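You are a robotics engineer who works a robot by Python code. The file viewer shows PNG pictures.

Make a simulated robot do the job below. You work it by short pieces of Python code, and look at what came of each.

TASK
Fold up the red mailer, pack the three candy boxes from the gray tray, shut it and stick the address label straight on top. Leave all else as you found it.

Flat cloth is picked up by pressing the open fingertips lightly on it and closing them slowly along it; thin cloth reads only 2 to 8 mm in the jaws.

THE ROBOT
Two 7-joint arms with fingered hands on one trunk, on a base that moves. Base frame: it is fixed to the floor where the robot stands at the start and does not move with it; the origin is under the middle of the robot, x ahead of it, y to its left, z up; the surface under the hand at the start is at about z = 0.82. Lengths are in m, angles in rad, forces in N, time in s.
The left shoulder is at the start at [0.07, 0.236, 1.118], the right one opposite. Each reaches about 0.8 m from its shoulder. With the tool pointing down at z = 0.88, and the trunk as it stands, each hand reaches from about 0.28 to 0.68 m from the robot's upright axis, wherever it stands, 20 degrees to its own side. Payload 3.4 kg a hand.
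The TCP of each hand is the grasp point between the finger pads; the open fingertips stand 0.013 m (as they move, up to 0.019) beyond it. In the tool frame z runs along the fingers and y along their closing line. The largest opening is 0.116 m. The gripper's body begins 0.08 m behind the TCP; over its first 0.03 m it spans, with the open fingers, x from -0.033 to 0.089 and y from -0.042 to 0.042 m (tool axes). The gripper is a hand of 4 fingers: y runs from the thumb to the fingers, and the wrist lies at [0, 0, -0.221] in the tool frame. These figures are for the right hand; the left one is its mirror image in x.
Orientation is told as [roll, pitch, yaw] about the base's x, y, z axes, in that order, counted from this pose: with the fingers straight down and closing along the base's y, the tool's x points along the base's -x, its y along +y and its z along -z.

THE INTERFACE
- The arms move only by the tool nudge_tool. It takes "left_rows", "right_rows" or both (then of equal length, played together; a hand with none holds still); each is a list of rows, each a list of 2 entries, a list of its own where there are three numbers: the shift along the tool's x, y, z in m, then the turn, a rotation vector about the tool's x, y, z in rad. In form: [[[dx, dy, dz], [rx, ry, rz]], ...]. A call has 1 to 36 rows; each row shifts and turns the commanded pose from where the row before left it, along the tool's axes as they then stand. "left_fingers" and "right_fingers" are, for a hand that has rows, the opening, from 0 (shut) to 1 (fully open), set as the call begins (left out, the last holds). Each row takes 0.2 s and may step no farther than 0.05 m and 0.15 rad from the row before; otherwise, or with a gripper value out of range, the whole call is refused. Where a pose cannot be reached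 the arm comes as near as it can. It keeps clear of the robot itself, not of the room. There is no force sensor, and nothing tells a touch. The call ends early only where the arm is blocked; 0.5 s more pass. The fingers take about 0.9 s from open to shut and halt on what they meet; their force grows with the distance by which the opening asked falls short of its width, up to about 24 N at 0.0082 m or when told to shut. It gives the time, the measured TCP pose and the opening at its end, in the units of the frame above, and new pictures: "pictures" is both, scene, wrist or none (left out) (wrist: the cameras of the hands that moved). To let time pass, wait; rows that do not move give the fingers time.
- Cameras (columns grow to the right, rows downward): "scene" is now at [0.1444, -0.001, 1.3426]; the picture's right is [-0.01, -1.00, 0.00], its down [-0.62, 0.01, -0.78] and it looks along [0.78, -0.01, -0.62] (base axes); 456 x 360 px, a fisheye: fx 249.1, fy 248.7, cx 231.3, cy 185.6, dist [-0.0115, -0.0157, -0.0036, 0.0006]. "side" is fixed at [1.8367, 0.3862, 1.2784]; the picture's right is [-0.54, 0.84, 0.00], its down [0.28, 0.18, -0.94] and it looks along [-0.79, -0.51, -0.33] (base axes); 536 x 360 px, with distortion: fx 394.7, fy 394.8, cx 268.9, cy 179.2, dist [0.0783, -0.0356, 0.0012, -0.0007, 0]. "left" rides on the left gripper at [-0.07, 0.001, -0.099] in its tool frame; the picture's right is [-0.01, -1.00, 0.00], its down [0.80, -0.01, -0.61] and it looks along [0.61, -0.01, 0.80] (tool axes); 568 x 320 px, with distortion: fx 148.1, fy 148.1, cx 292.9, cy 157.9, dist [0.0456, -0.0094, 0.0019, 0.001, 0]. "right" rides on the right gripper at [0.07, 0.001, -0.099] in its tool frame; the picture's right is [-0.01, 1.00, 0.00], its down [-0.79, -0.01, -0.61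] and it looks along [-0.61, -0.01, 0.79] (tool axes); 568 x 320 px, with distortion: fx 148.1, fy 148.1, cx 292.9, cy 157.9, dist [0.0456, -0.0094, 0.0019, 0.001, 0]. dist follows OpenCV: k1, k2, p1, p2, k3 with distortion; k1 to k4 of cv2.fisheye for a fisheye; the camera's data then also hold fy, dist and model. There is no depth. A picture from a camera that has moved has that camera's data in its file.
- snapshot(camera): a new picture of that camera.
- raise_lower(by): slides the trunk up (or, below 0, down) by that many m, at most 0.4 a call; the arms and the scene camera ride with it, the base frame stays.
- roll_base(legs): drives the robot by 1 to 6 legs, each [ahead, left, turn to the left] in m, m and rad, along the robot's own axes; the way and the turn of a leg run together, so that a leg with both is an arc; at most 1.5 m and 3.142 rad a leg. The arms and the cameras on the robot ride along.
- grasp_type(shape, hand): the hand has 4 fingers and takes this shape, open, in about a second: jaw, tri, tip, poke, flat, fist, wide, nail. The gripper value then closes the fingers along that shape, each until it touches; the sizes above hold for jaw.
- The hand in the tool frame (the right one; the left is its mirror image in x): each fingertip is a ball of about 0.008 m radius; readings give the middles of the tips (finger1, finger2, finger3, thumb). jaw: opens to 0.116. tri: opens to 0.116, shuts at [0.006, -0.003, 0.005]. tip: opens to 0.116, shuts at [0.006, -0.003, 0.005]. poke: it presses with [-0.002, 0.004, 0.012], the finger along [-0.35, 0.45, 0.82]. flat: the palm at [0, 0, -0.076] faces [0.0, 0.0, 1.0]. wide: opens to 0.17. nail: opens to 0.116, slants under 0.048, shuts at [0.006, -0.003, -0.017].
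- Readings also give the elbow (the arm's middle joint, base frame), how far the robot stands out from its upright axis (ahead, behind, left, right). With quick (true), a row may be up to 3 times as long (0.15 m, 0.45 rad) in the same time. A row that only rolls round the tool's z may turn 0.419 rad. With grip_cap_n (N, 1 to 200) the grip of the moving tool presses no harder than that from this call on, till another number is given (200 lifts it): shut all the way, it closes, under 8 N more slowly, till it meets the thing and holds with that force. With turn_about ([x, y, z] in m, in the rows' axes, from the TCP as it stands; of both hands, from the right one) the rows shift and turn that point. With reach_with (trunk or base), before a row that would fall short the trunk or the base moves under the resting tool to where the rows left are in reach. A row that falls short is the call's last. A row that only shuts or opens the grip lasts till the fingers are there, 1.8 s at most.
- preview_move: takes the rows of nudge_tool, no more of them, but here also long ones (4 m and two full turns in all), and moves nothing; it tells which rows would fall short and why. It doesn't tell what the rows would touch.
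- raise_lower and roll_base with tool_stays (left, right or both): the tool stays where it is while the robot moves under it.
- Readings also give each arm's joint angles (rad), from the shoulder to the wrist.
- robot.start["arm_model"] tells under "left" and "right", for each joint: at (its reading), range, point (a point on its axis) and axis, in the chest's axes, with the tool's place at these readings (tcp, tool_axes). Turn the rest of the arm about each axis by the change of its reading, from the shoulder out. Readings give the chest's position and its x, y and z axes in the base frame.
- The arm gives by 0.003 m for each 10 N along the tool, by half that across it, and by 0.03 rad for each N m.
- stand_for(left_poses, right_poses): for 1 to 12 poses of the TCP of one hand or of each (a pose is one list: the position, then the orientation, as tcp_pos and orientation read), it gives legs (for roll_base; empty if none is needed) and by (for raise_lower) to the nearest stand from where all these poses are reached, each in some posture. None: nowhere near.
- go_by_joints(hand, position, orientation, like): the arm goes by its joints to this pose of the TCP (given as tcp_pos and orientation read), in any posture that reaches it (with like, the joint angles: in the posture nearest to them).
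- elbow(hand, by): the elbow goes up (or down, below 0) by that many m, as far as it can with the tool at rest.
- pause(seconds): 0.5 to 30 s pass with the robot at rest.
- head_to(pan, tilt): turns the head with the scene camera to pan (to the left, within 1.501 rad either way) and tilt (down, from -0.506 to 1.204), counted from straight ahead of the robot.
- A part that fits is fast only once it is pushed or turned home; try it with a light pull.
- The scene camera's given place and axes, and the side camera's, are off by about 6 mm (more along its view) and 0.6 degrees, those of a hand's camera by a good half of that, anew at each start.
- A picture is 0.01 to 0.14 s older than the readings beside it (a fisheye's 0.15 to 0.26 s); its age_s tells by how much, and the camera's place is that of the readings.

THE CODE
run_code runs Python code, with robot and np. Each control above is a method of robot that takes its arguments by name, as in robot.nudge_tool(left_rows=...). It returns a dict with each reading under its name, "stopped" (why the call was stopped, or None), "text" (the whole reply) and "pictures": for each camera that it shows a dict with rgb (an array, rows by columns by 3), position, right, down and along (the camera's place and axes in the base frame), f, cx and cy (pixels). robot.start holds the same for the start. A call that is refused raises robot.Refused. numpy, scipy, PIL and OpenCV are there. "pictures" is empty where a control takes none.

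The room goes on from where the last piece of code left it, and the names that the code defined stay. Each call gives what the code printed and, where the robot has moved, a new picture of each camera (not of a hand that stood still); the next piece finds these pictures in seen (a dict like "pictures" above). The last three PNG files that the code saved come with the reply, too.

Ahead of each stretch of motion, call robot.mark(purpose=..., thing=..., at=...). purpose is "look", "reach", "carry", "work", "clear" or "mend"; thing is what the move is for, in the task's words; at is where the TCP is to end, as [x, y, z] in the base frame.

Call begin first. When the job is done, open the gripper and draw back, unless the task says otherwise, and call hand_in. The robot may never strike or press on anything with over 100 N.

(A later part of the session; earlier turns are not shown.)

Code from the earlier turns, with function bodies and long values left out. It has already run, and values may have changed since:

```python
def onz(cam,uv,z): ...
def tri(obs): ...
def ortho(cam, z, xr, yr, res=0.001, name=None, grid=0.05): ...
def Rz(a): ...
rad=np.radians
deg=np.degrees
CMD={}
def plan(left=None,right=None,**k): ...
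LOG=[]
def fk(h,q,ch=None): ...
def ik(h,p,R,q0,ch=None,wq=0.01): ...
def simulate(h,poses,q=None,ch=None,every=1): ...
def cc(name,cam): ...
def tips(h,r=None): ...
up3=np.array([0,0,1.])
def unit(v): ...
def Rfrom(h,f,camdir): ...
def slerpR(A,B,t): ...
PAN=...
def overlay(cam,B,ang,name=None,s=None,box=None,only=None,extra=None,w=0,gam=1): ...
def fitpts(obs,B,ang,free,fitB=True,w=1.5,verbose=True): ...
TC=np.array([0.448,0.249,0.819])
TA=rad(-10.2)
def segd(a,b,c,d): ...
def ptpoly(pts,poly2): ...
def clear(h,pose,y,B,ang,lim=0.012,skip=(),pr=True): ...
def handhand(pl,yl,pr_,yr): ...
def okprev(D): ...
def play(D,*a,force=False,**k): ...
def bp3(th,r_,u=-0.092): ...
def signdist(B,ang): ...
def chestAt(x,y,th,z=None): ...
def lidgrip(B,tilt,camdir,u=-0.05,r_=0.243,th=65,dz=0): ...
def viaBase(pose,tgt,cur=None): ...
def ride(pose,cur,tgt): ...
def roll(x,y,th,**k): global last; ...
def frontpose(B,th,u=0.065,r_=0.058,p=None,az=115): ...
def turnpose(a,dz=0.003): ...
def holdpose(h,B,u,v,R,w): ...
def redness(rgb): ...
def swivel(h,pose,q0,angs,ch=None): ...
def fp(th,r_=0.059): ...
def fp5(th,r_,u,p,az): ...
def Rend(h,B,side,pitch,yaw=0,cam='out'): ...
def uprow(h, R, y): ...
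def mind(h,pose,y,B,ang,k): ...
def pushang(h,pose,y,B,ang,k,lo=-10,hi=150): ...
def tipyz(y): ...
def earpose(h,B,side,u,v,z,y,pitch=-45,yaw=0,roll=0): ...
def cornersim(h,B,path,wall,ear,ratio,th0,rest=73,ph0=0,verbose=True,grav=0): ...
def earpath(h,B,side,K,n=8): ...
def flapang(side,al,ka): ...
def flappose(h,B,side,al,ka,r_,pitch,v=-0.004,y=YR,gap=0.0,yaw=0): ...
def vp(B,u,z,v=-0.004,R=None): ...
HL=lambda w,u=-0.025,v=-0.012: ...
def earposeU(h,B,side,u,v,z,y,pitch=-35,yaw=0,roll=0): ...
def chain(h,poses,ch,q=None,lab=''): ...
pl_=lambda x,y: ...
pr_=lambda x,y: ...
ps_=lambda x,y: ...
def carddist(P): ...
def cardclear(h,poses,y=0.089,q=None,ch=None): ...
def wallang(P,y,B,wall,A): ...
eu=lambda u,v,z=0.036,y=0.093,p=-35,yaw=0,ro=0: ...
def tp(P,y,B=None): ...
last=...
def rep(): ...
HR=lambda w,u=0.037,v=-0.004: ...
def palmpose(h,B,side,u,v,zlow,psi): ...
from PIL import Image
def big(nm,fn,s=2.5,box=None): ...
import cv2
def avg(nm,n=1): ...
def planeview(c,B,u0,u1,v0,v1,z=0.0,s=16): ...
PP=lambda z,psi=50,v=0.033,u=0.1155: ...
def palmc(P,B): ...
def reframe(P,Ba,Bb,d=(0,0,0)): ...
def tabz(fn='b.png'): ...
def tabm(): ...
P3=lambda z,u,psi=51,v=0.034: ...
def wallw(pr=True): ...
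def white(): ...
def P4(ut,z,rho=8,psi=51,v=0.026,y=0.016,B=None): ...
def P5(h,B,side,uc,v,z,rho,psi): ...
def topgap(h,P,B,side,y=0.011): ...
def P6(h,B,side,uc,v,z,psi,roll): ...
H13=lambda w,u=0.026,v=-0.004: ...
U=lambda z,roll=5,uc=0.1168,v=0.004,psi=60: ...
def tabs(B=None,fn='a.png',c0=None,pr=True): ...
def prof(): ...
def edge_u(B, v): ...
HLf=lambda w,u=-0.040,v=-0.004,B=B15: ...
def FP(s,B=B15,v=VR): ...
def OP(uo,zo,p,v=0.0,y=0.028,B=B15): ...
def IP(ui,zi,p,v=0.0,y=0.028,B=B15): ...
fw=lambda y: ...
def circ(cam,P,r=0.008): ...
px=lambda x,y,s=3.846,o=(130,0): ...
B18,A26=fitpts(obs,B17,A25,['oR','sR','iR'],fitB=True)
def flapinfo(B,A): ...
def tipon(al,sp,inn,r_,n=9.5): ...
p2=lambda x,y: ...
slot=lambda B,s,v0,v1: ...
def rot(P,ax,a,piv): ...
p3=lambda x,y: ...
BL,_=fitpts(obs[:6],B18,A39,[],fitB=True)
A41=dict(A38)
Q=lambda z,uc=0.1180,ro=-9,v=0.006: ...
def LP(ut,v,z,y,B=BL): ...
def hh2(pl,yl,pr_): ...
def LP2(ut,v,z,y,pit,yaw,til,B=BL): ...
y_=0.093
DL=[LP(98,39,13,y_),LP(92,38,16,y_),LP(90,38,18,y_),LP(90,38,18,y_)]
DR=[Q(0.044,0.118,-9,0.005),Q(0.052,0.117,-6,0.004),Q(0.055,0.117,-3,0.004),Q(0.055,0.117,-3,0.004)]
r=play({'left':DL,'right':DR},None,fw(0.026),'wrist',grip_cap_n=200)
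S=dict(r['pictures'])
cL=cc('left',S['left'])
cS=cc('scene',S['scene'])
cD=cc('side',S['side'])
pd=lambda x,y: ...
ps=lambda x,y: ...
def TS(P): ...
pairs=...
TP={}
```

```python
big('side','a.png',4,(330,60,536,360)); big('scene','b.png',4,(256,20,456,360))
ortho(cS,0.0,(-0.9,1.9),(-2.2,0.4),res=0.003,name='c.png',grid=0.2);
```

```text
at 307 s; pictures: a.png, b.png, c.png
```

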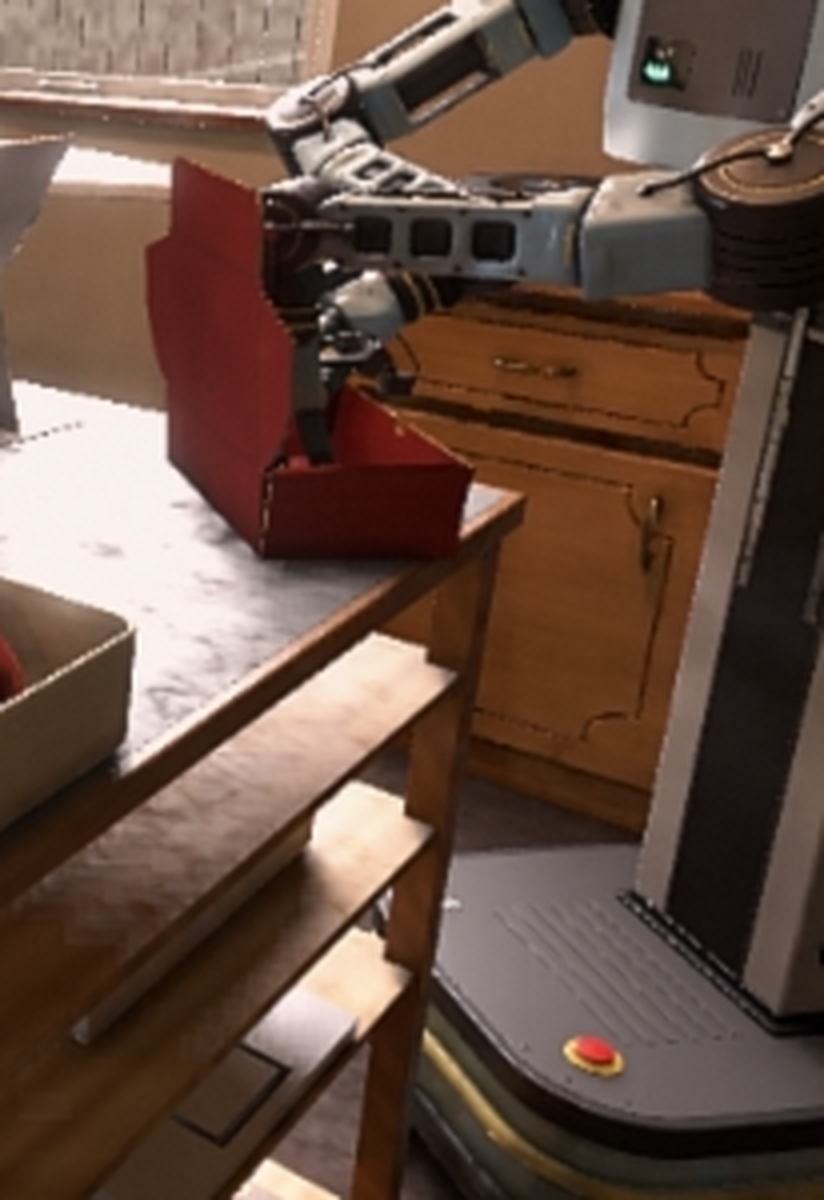

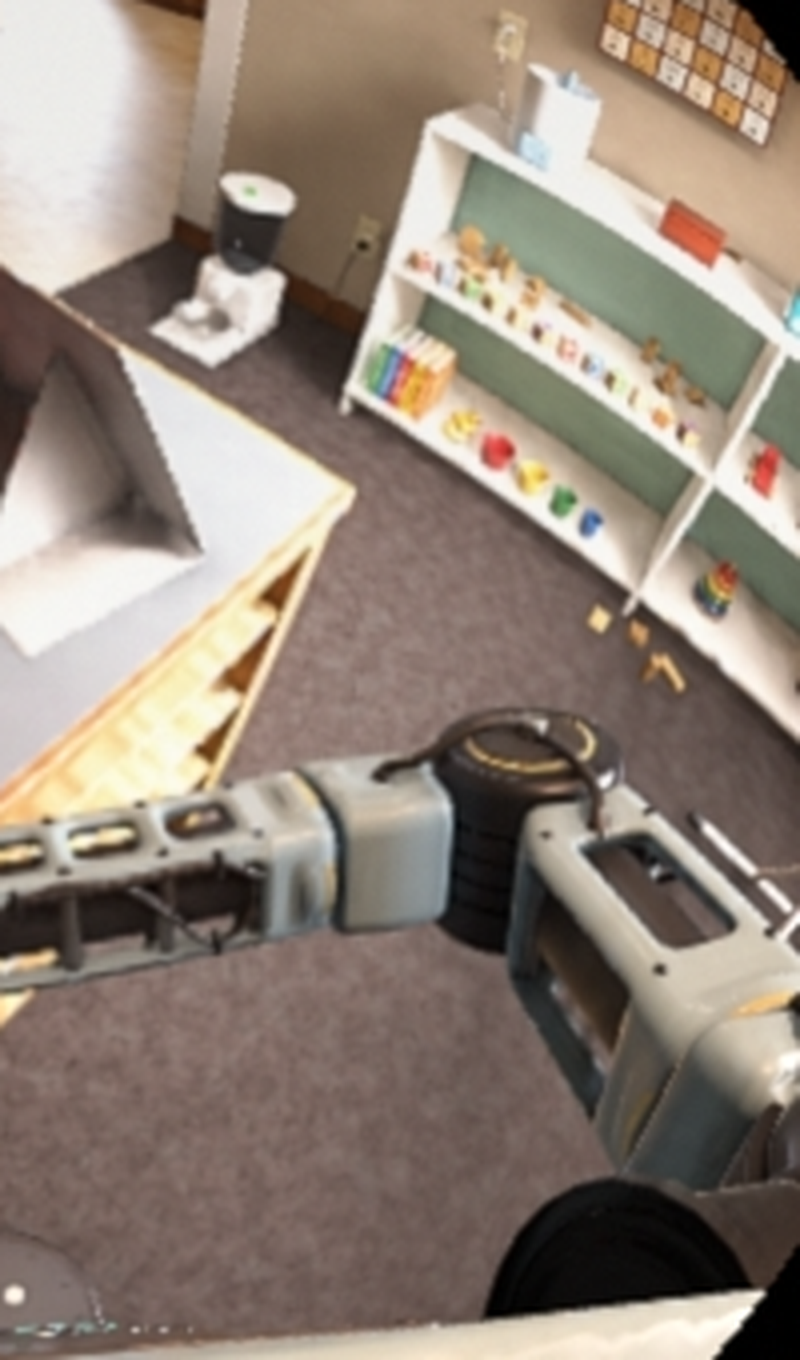

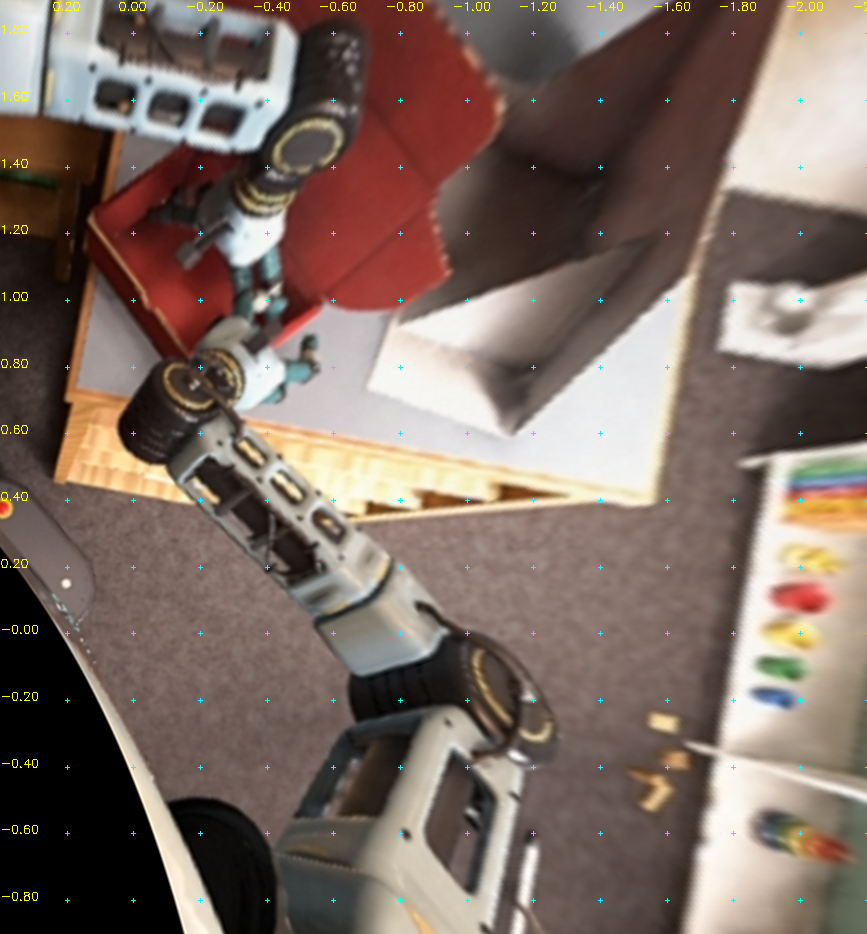

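```python
pq=lambda x,y:(x/4+330-0.4,y/4+60-0.4)
for p in ((470,778),(640,832)): P=onz(cD,pq(*p),0.0); print('cab base',P.round(2),TS(P))
for z in (0.85,0.9):
  for p in ((440,292),(745,325),(60,185),(175,195)): P=onz(cD,pq(*p),z); print('top',z,p,TS(P))
print(TS(np.r_[last['robot x, y, heading'][:2],0]), last['stands out'], last['chest position'])
print({h:[(j['range']) for j in robot.start['arm_model'][h]['joints']] if 'joints' in robot.start['arm_model'][h] else robot.start['arm_model'][h].keys() for h in ('left','right')})
```

```text
cab base [[-0.61  0.14  0.  ]] [[-1.026  0.293  0.   ]]
cab base [[-0.58  0.37  0.  ]] [[-1.037  0.06   0.   ]]
top 0.85 (440, 292) [[-0.57   0.283  0.85 ]]
top 0.85 (745, 325) [[-0.618 -0.016  0.85 ]]
top 0.85 (60, 185) [[-0.964  1.053  0.85 ]]
top 0.85 (175, 195) [[-0.996  0.859  0.85 ]]
top 0.9 (440, 292) [[-0.345  0.205  0.9  ]]
top 0.9 (745, 325) [[-0.387 -0.059  0.9  ]]
top 0.9 (60, 185) [[-0.693  0.885  0.9  ]]
top 0.9 (175, 195) [[-0.721  0.714  0.9  ]]
[-0.298 -0.101  0.   ] [0.569, 0.263, 0.398, 0.347] [0.1754, 0.3989, 1.2131]
{'left': dict_keys(['at', 'range', 'point', 'axis', 'slides', 'tcp', 'tool_axes']), 'right': dict_keys(['at', 'range', 'point', 'axis', 'slides', 'tcp', 'tool_axes'])}
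at 307 s; pictures: none, as the robot has not moved
```

```python
et=Rz(TA)@np.array([1.,0,0]); es=Rz(TA)@np.array([0,-1.,0])
tp=lambda t,s,z=0.0:np.r_[(TC+et*t+es*s)[:2],z]
def cand(n):
    P=np.array([TP[n+' '+k] for k in 'abcd']); c=P.mean(0); e=[P[1]-P[0]+P[2]-P[3],P[2]-P[1]+P[3]-P[0]]; e=[x*[1,1,0]/2 for x in e]
    e.sort(key=np.linalg.norm); return c,unit(e[1]),np.linalg.norm(e[1]),np.linalg.norm(e[0])
for n in ('green','white','yel'): c,d,L,W_=cand(n); print(n,c.round(3),round(deg(np.arctan2(d[1],d[0])),1),round(L,3),round(W_,3))
def pickR(h,d):
    cdir=np.cross(up3,d); cdir*=np.sign(cdir@es); return Rfrom(h,-up3,cdir)
HEAD=TA+np.pi/2
qL=np.array(last['left_joint angles']); qR=np.array(last['right_joint angles'])
for t0 in (0.72,0.78,0.84):
    b=tp(t0,1.02); ch=chestAt(b[0],b[1],HEAD)
    for h,n,q in (('right','green',qR),('right','white',qR),('left','yel',qL)):
        c,d,L,W_=cand(n)
        for z in (0.83,0.93):
            q2,e,er=ik(h,np.r_[c[:2],z],pickR(h,d),q,ch); pts=fk(h,q2,ch)[2]; print(t0,n,z,q2.round(2),'e %.4f'%e,'elb',TS(pts[3]))
```

```text
green [ 1.171 -0.322  0.841] -174.4 0.125 0.053
white [ 1.367 -0.369  0.839] -173.4 0.139 0.054
yel [ 1.096 -0.515  0.839] 134.9 0.113 0.058
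0.72 green 0.83 [ 1.08  0.07 -1.04  0.73  0.89 -1.49 -1.3 ] e 0.0000 elb [0.951 0.702 1.092]
0.72 green 0.93 [ 1.19  0.15 -1.    0.94  0.96 -1.72 -1.21] e 0.0000 elb [0.973 0.691 1.121]
0.72 white 0.83 [ 1.    0.58 -1.03  1.01  1.07 -1.48 -1.54] e 0.0000 elb [1.086 0.739 1.091]
0.72 white 0.93 [ 1.12  0.66 -0.98  1.18  1.13 -1.7  -1.48] e 0.0000 elb [1.104 0.736 1.124]
0.72 yel 0.83 [ 1.    0.12 -1.46  1.54  1.   -1.58 -0.8 ] e 0.0000 elb [0.48  0.718 1.064]
0.72 yel 0.93 [ 1.15  0.12 -1.34  1.67  1.16 -1.77 -0.73] e 0.0000 elb [0.478 0.698 1.103]
0.78 green 0.83 [ 1.16 -0.2  -0.98  0.37  0.81 -1.41 -1.34] e 0.0001 elb [0.938 0.703 1.119]
0.78 green 0.93 [ 1.23 -0.05 -0.98  0.74  0.9  -1.69 -1.2 ] e 0.0000 elb [0.978 0.689 1.134]
0.78 white 0.83 [ 1.01  0.49 -1.06  1.04  1.04 -1.5  -1.42] e 0.0000 elb [1.122 0.729 1.086]
0.78 white 0.93 [ 1.12  0.55 -0.99  1.2   1.1  -1.72 -1.36] e 0.0000 elb [1.138 0.722 1.118]
0.78 yel 0.83 [ 0.98  0.33 -1.44  1.72  1.01 -1.58 -0.83] e 0.0000 elb [0.482 0.726 1.064]
0.78 yel 0.93 [ 1.12  0.33 -1.32  1.85  1.19 -1.77 -0.75] e 0.0000 elb [0.481 0.707 1.101]
0.84 green 0.83 [ 1.2  -0.37 -0.97  0.2   0.79 -1.31 -1.31] e 0.0104 elb [0.956 0.715 1.135]
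0.84 green 0.93 [ 1.38 -0.38 -0.89  0.21  0.8  -1.53 -1.3 ] e 0.0016 elb [0.953 0.707 1.181]
0.84 white 0.83 [ 1.02  0.36 -1.07  1.01  0.99 -1.52 -1.33] e 0.0000 elb [1.148 0.718 1.082]
0.84 white 0.93 [ 1.13  0.41 -1.01  1.18  1.05 -1.74 -1.26] e 0.0000 elb [1.164 0.709 1.114]
0.84 yel 0.83 [ 0.96  0.54 -1.42  1.87  1.03 -1.56 -0.89] e 0.0000 elb [0.488 0.744 1.071]
0.84 yel 0.93 [ 1.1   0.55 -1.28  2.    1.22 -1.76 -0.82] e 0.0000 elb [0.486 0.726 1.104]
at 307 s; pictures: none, as the robot has not moved
```

```python
def rp(a,l,z,b=None):
    b=b or last['robot x, y, heading']; return np.r_[b[:2],0]+Rz(b[2])@np.array([a,l,z])
def travel(h,a=0.34,l=0.16,z=1.0,b=None):
    b=b or last['robot x, y, heading']; return (rp(a,l if h=='left' else -l,z,b),Rfrom(h,-up3,Rz(b[2])@np.array([-1.,0,0])))
pl,Rl=CMD['left']; pr,Rr=CMD['right']
WL=[(pl+up3*0.035-BL.v*0.015,Rl),(pl+up3*0.105-BL.v*0.04-BL.u*0.02,Rl),travel('left',0.33,0.15)]
WR=[(pr+up3*0.05-BL.v*0.03+BL.u*0.004,Rr),(pr+up3*0.08-BL.v*0.05+BL.u*0.03,slerpR(Rr,travel('right')[1],0.4)),travel('right',0.35,0.15)]
D=plan(left=WL,right=WR,v=0.03,w=0.13)
print(len(D['left']),[handhand(a,0.08,b,0.026)[0] for a,b in zip(D['left'],D['right'])]); print(cardclear('right',D['right'],0.026))
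for a,b in zip(D['left'],D['right']): clear('left',a,0.078,BL,A41,lim=0.008); clear('right',b,0.026,B18,A41,lim=0.008)
simulate('left',D['left'],every=20); simulate('right',D['right'],every=20); print(okprev(D))
```

```text
12 [0.013, 0.019, 0.027, 0.029, 0.034, 0.041, 0.054, 0.071, 0.09, 0.113, 0.141, 0.156]
[179, 199, 207, 203, 197, 192, 189, 189, 193, 201, 212, 218]
   left 
   right 
   left 
   right 
   left 
   right 
   left 
   right 
   left 
   right 
   left 
   right 
   left 
   right 
   left 
   right 
   left 
   right 
   left 
   right 
   left 
   right 
   left 
   right 
0 [0.594 0.082 0.841] q [ 1.04  0.44 -1.26  1.36  1.09 -1.54 -0.76] elb [0.616 0.386 1.086] wr [0.594 0.082 1.063] e 0.0000 0.000
11 [0.501 0.248 1.   ] q [ 1.07  0.87 -1.03  2.37  1.45 -1.89 -0.18] elb [0.661 0.49  1.128] wr [0.501 0.248 1.221] e 0.0000 0.000
0 [0.485 0.036 0.911] q [ 1.    0.31 -1.69  1.92 -0.08 -1.66  0.09] elb [ 0.141 -0.012  1.06 ] wr [0.368 0.188 1.022] e 0.0000 0.000
11 [0.286 0.038 1.   ] q [ 0.94  0.77 -0.89  2.28  1.35 -2.01 -0.26] elb [ 0.023 -0.056  1.099] wr [0.286 0.038 1.221] e 0.0000 0.000
True
at 307 s; pictures: scene, side
```

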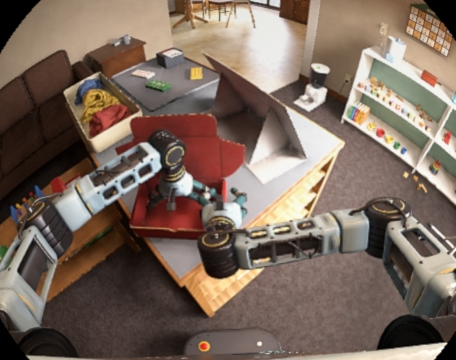

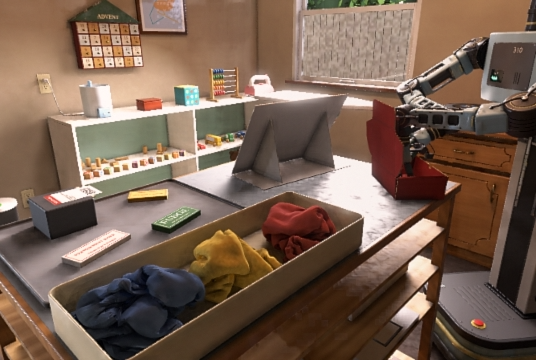

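```python
def travel(h,a=0.36,l=0.15,z=0.975,b=None,til=12):
    b=b or last['robot x, y, heading']; Q=Rz(b[2]); return (rp(a,l if h=='left' else -l,z,b),Rfrom(h,Q@np.array([np.sin(rad(til)),0,-np.cos(rad(til))]),Q@np.array([-1.,0,0])))
WL[-1]=travel('left',0.35); WR[-1]=travel('right',0.37); WR[1]=(WR[1][0],slerpR(Rr,WR[-1][1],0.4))
D=plan(left=WL,right=WR,v=0.03,w=0.14)
print(len(D['left']),min(handhand(a,0.08,b,0.026)[0] for a,b in zip(D['left'],D['right'])))
robot.mark(purpose='clear',thing='red mailer',at=[float(x) for x in WR[-1][0]])
r=play(D,fw(0.078),None,'both')
S=dict(r['pictures']); cL=cc('left',S['left']); cS=cc('scene',S['scene']); cR=cc('right',S['right'])
big('left','a.png',2.5); big('right','b.png',2.5); big('scene','c.png',6,(110,100,270,260)); print(last['stands out'])
```

```text
10 0.013
left [0.5122 0.2344 0.9719] rpy [-0.004  0.215  2.275] err mm [-1.6  1.2 -3.1] rad [-0.002 -0.007 -0.003] w 0.1397 q [1.002, 0.927, -1.131, 2.477, 1.117, -1.782, -0.169] elb [0.6603, 0.5106, 1.118]
right [0.2963 0.0246 0.9715] rpy [ 0.006 -0.206 -0.867] err mm [-2.6  1.6 -3.5] rad [ 0.006 -0.002 -0.003] w 0.0374 q [0.958, 0.902, -1.065, 2.396, 1.112, -1.782, -0.257] elb [-0.0085, -0.0562, 1.1121]
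t 309.4 stopped None base [0.1723, 0.4016, -0.863] chest [0.1756, 0.4001, 1.2138]
[0.398, 0.263, 0.509, 0.506]
at 309 s; pictures: scene, right, left, side, a.png, b.png, c.png
```

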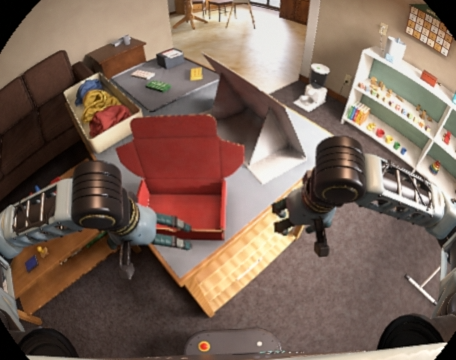

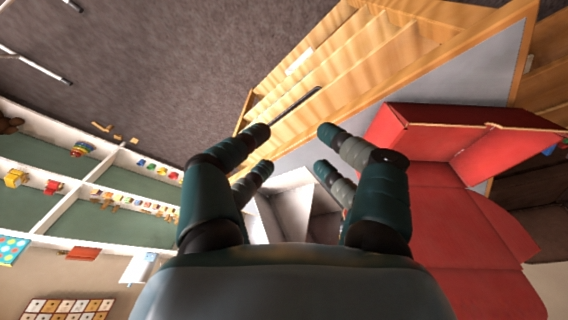

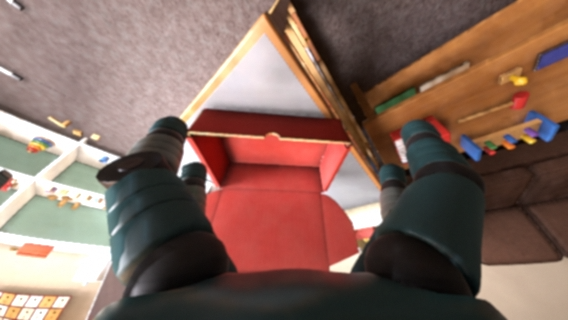

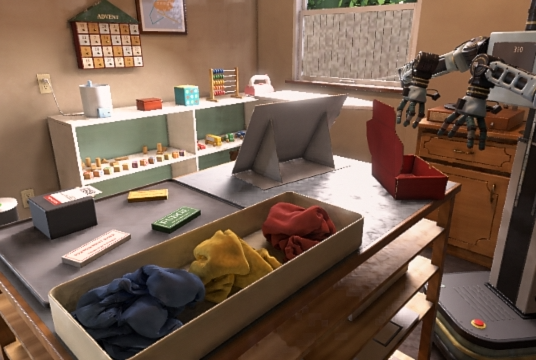

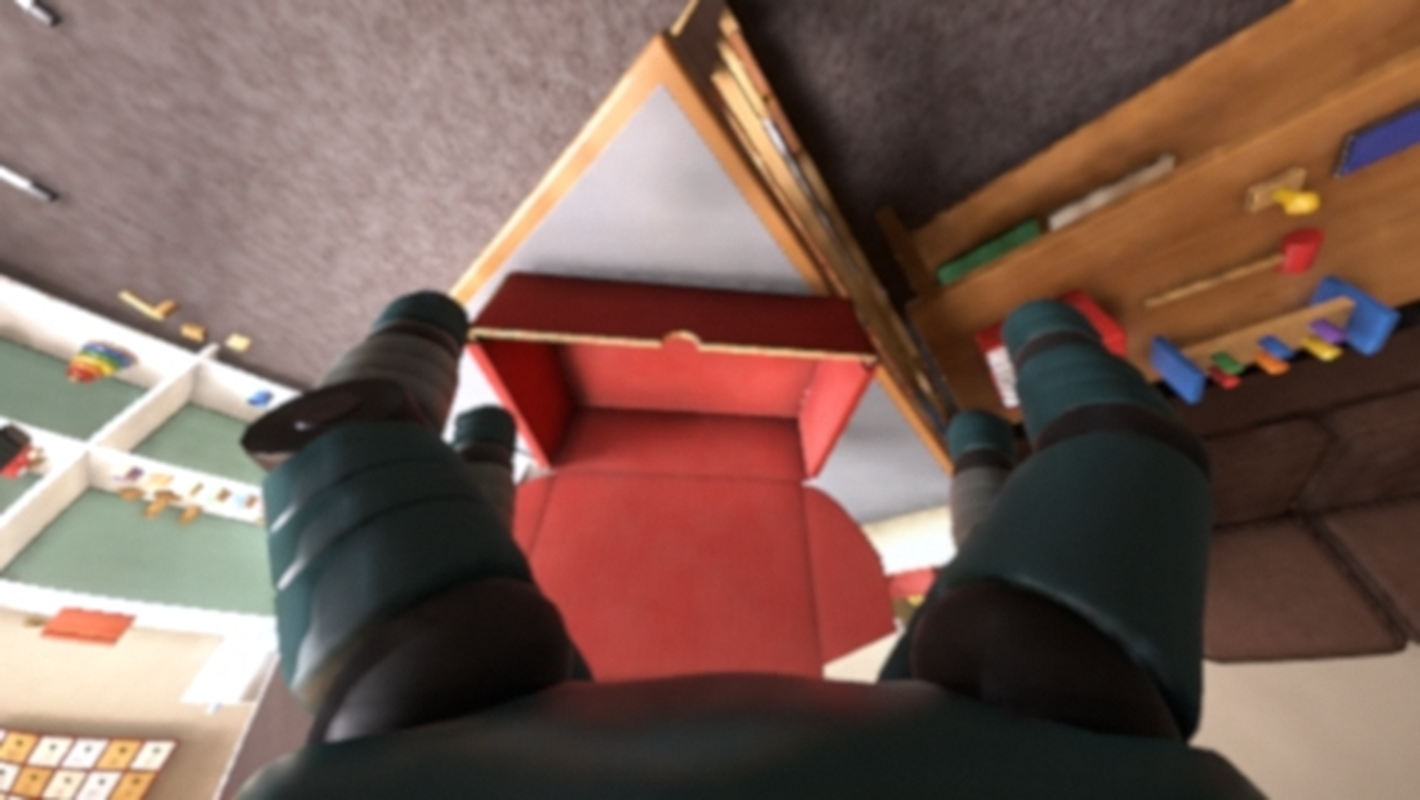

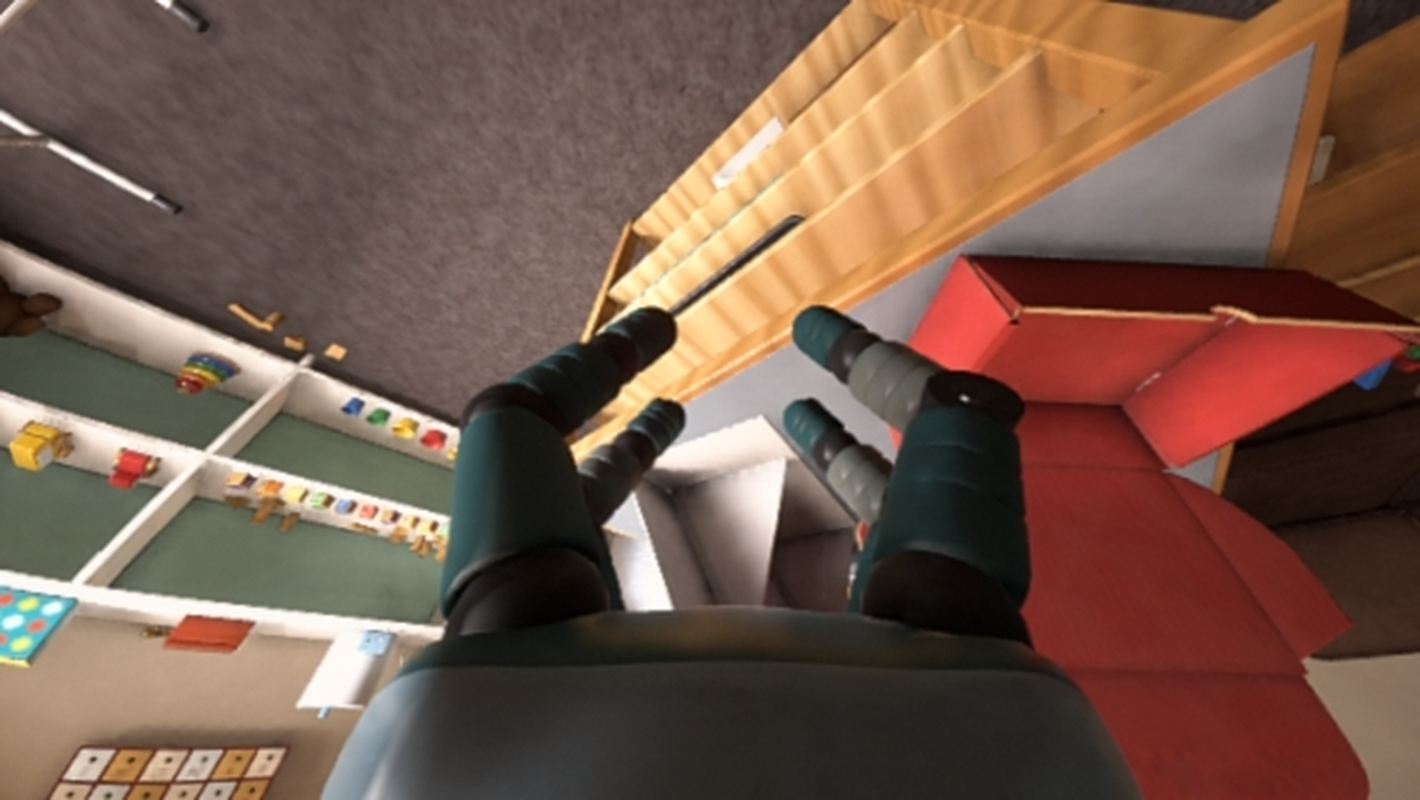

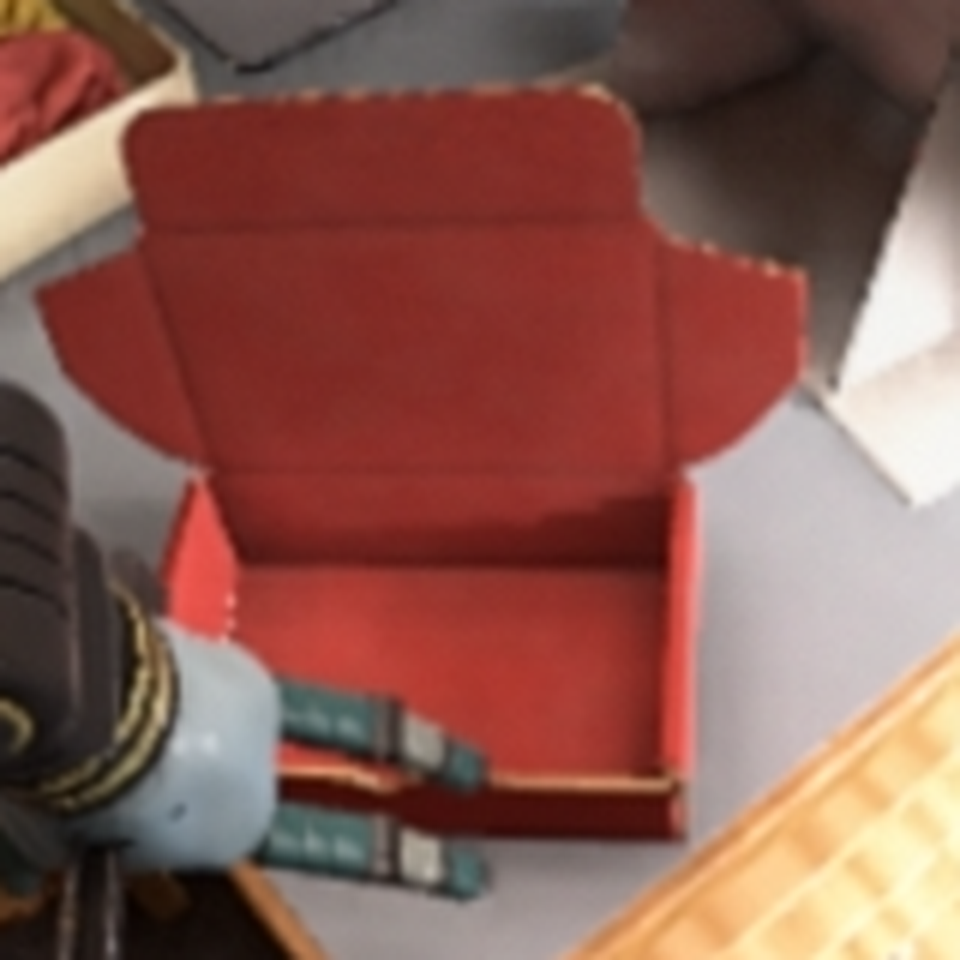

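```python
idx=[i for i,l in enumerate(LOG) if l.get('pictures') and 'left' in l['pictures']]
def crop(c,box,s,g):
    im=c['rgb'][box[1]:box[3],box[0]:box[2]].astype(float); im=(255*np.clip(im/255*g,0,1)**0.7).astype(np.uint8)
    return cv2.resize(im,None,fx=s,fy=s,interpolation=cv2.INTER_CUBIC)
rows=[]
for i in idx[-4:-1]:
    c=LOG[i]['pictures']['left']; rows.append(np.hstack([crop(c,(40,0,130,70),7,2.5),crop(c,(478,0,568,70),7,1.0)]))
Image.fromarray(np.vstack(rows)).save('a.png')
c=S['left']; Image.fromarray(np.hstack([crop(c,(185,125,255,195),10,1.6),crop(c,(295,130,365,200),10,1.0)])).save('b.png')
Image.fromarray(crop(S['right'],(430,100,568,200),10,1.0)).save('c.png')
```

```text
at 309 s; pictures: a.png, b.png, c.png
```

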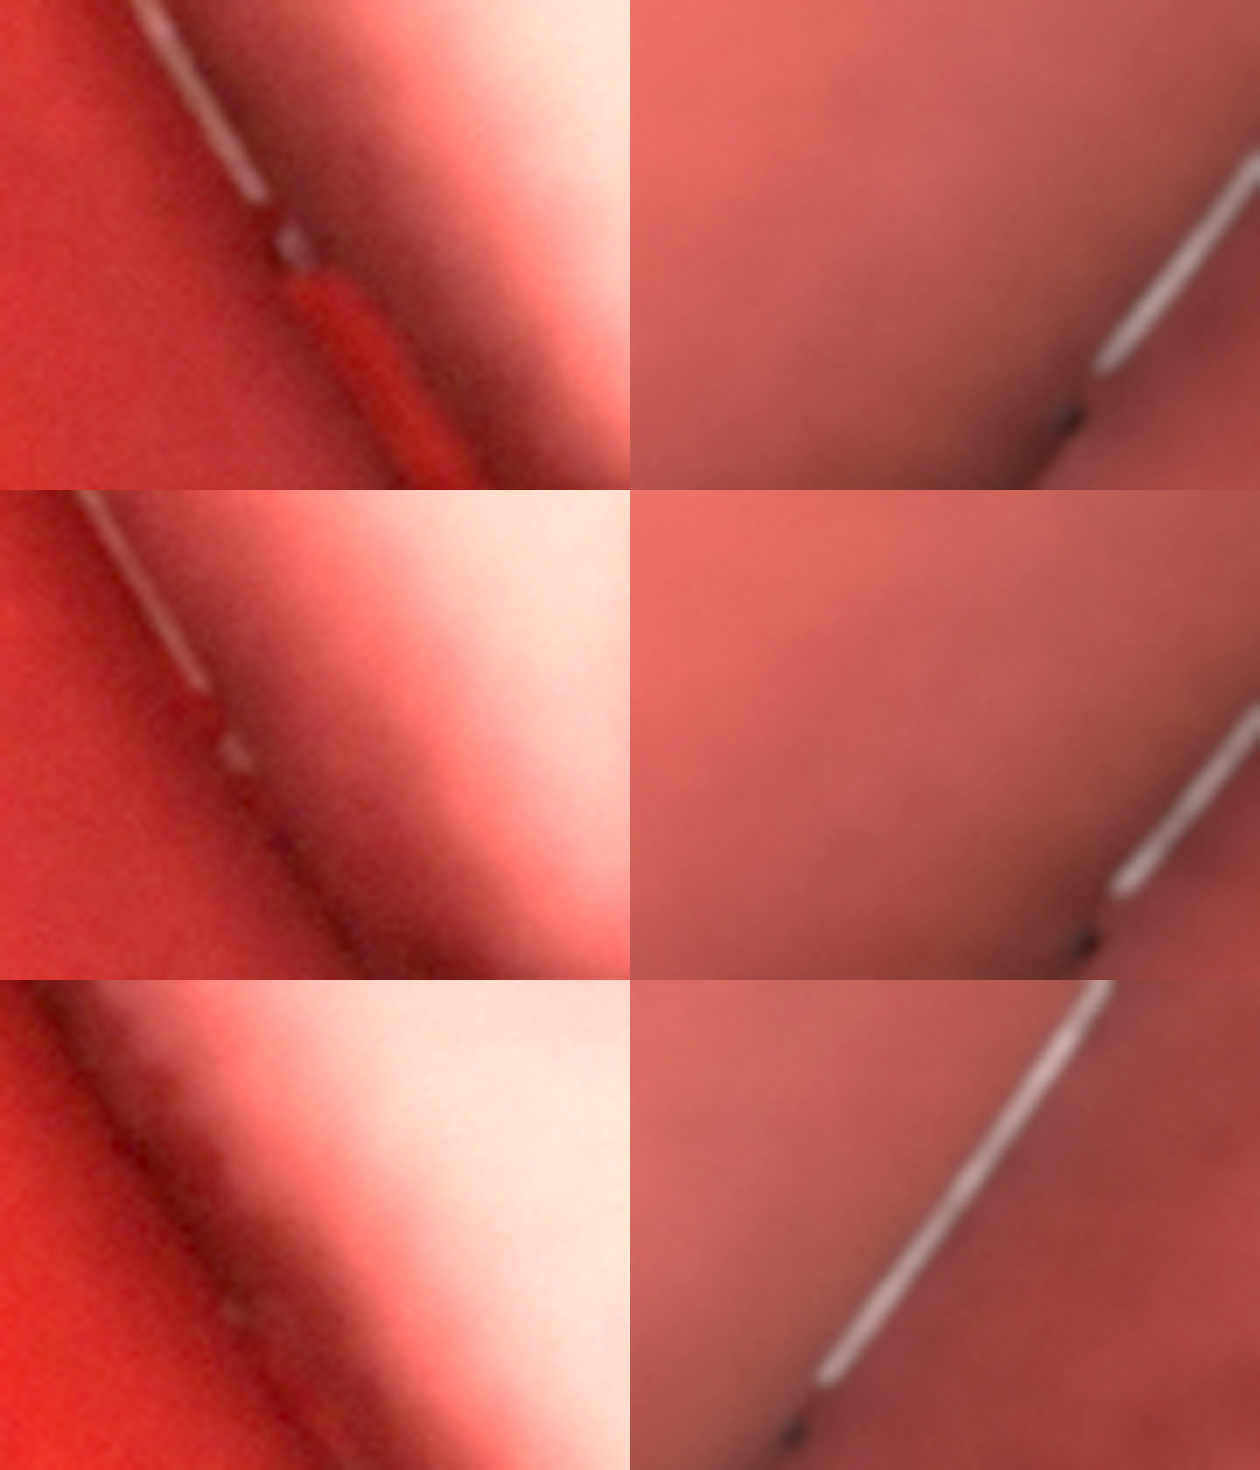

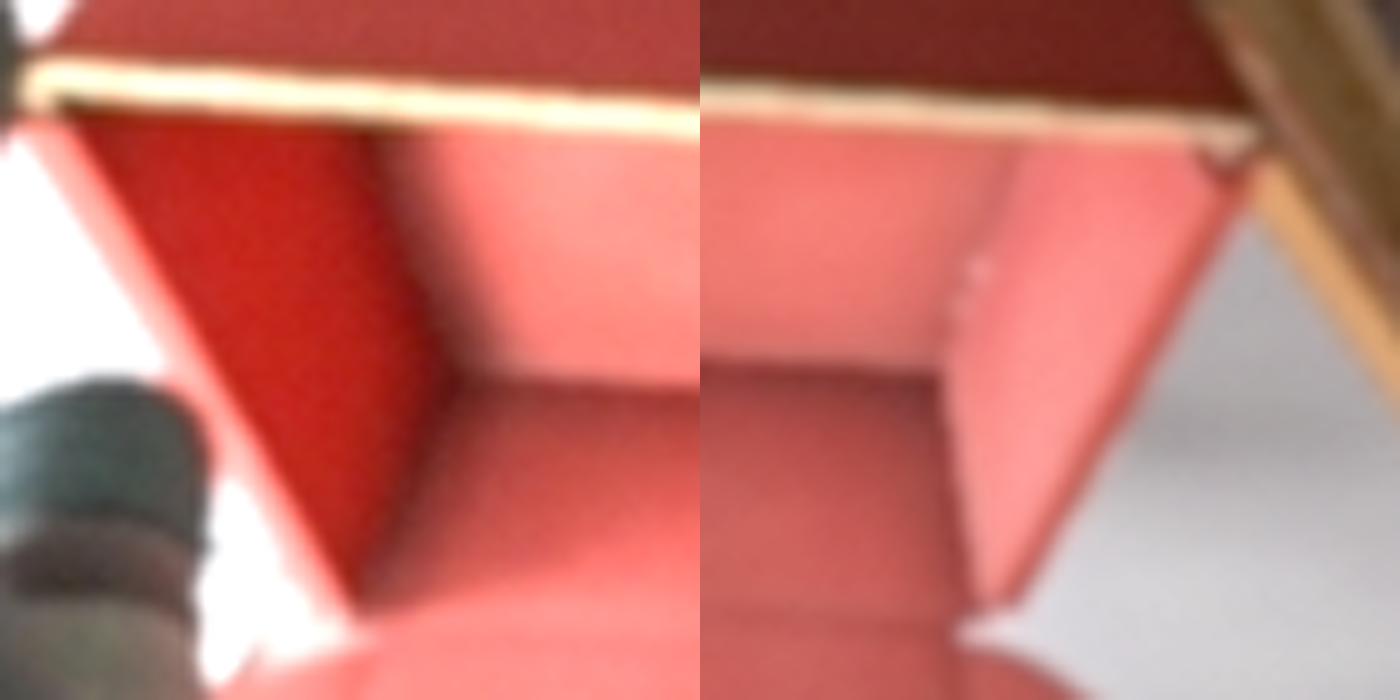

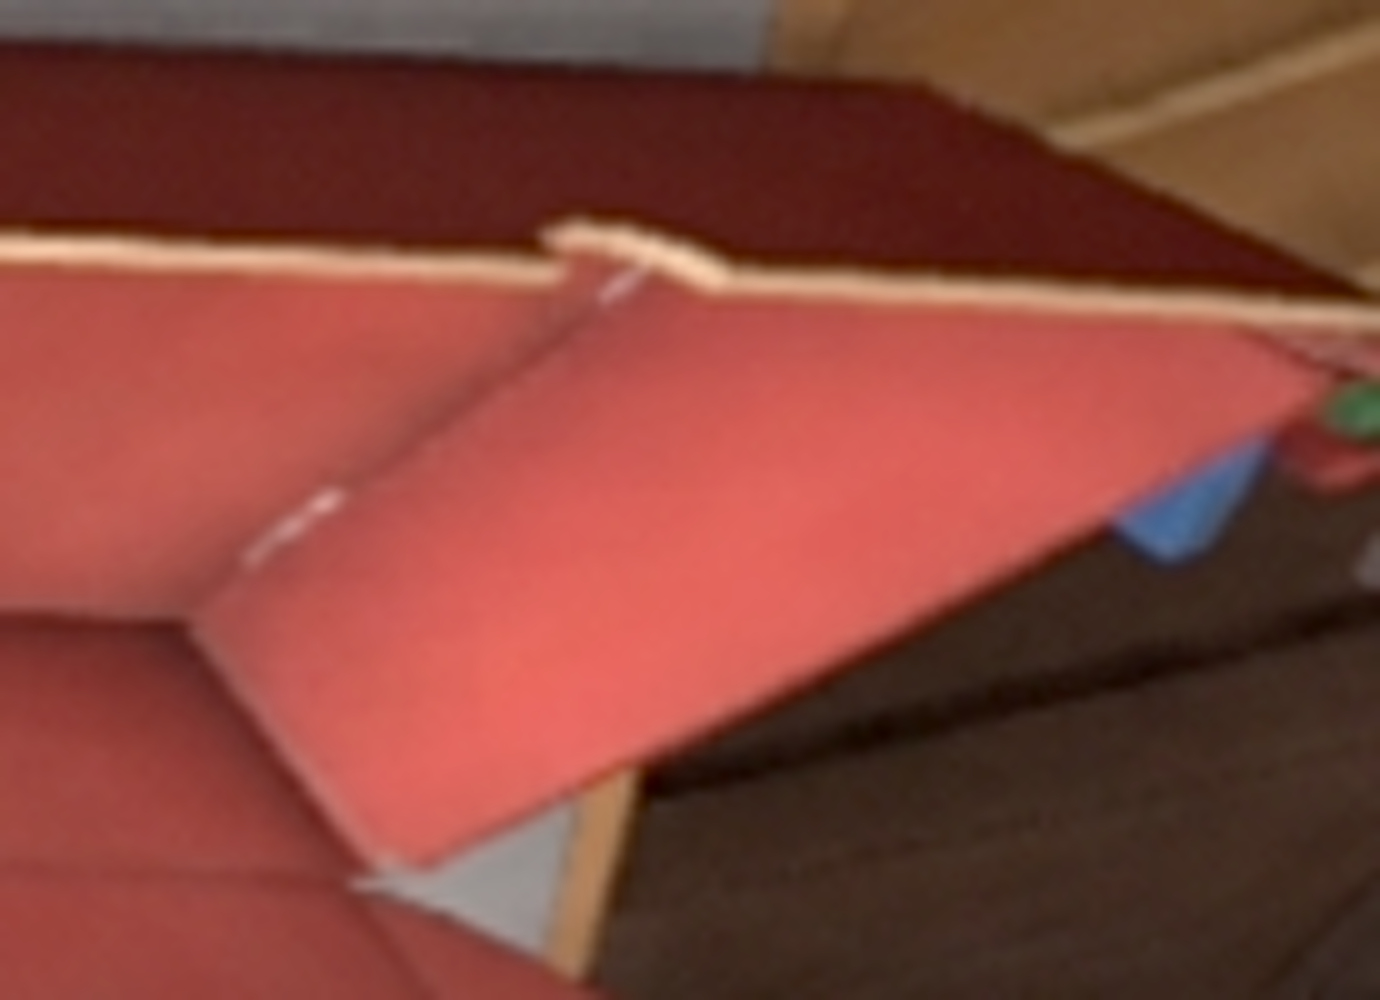

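```python
o=-0.45
A43=dict(A41); A43.update(front=85,back=85,eFR=90,eBR=90)
obs=[(cL,'front',(116,-140,0),(188.5+o,132.5+o)),(cL,'floor',(110.5,69.9,1.5),(230+o,162.5+o)),(cL,'floor',(-110.5,69.9,1.5),(319.5+o,167.2+o)),(cL,'front',(-116,-140,0),(350.5+o,143.2+o)),
     (cL,'floor',(120,-72.9,-1.5),(513/2.5-0.3,273/2.5-0.3)),(cL,'floor',(-120,-72.9,-1.5),(849/2.5-0.3,299/2.5-0.3)),
     (cS,'floor',(110.5,69.9,1.5),(110+667/6-0.4,100+566/6-0.4)),(cS,'floor',(-110.5,69.9,1.5),(110+240/6-0.4,100+564/6-0.4)),(cS,'floor',(120,-72.9,-1.5),(110+686/6-0.4,100+839/6-0.4)),
     (cS,'dR',(167.5,253,0),(110+806/6-0.4,100+272/6-0.4)),(cS,'dL',(-167.5,253,0),(110+35/6-0.4,100+293/6-0.4)),
     (cR,'floor',(120,-72.9,-1.5),(962/2.5-0.3,255/2.5-0.3)),(cR,'floor',(-110.5,69.9,1.5),(430+192/10+o,100+625/10+o))]
B19,A44=fitpts(obs,BL,A43,['front','back','lid'],fitB=True); print(BL.inv(B19.c)*1000)
overlay(cL,B19,A44,'a.png',box=(175,95,380,230),only=('floor','front','back','iL','sL','iR','sR'));
overlay(cR,B19,A44,'b.png',box=(360,90,568,220),only=('floor','front','back','iL','sL','oL'));
```

```text
c [0.5779 0.1036 0.8235] a -143.77 {'front': np.float64(84.5), 'back': np.float64(61.3), 'lid': np.float64(34.4)} res [[0.6, 0.0], [1.2, -1.1], [0.1, -1.4], [-0.3, -0.5], [0.8, -1.4], [2.2, -1.4], [1.3, 0.0], [-0.4, -0.6], [-0.1, 0.0], [-0.4, 0.6], [-0.1, -0.6], [-2.2, 0.6], [-2.4, 0.3]]
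[-1.63667035  5.70411362  0.        ]
a.png box (175, 95, 380, 230) s 7.317
b.png box (360, 90, 568, 220) s 7.212
at 309 s; pictures: a.png, b.png
```

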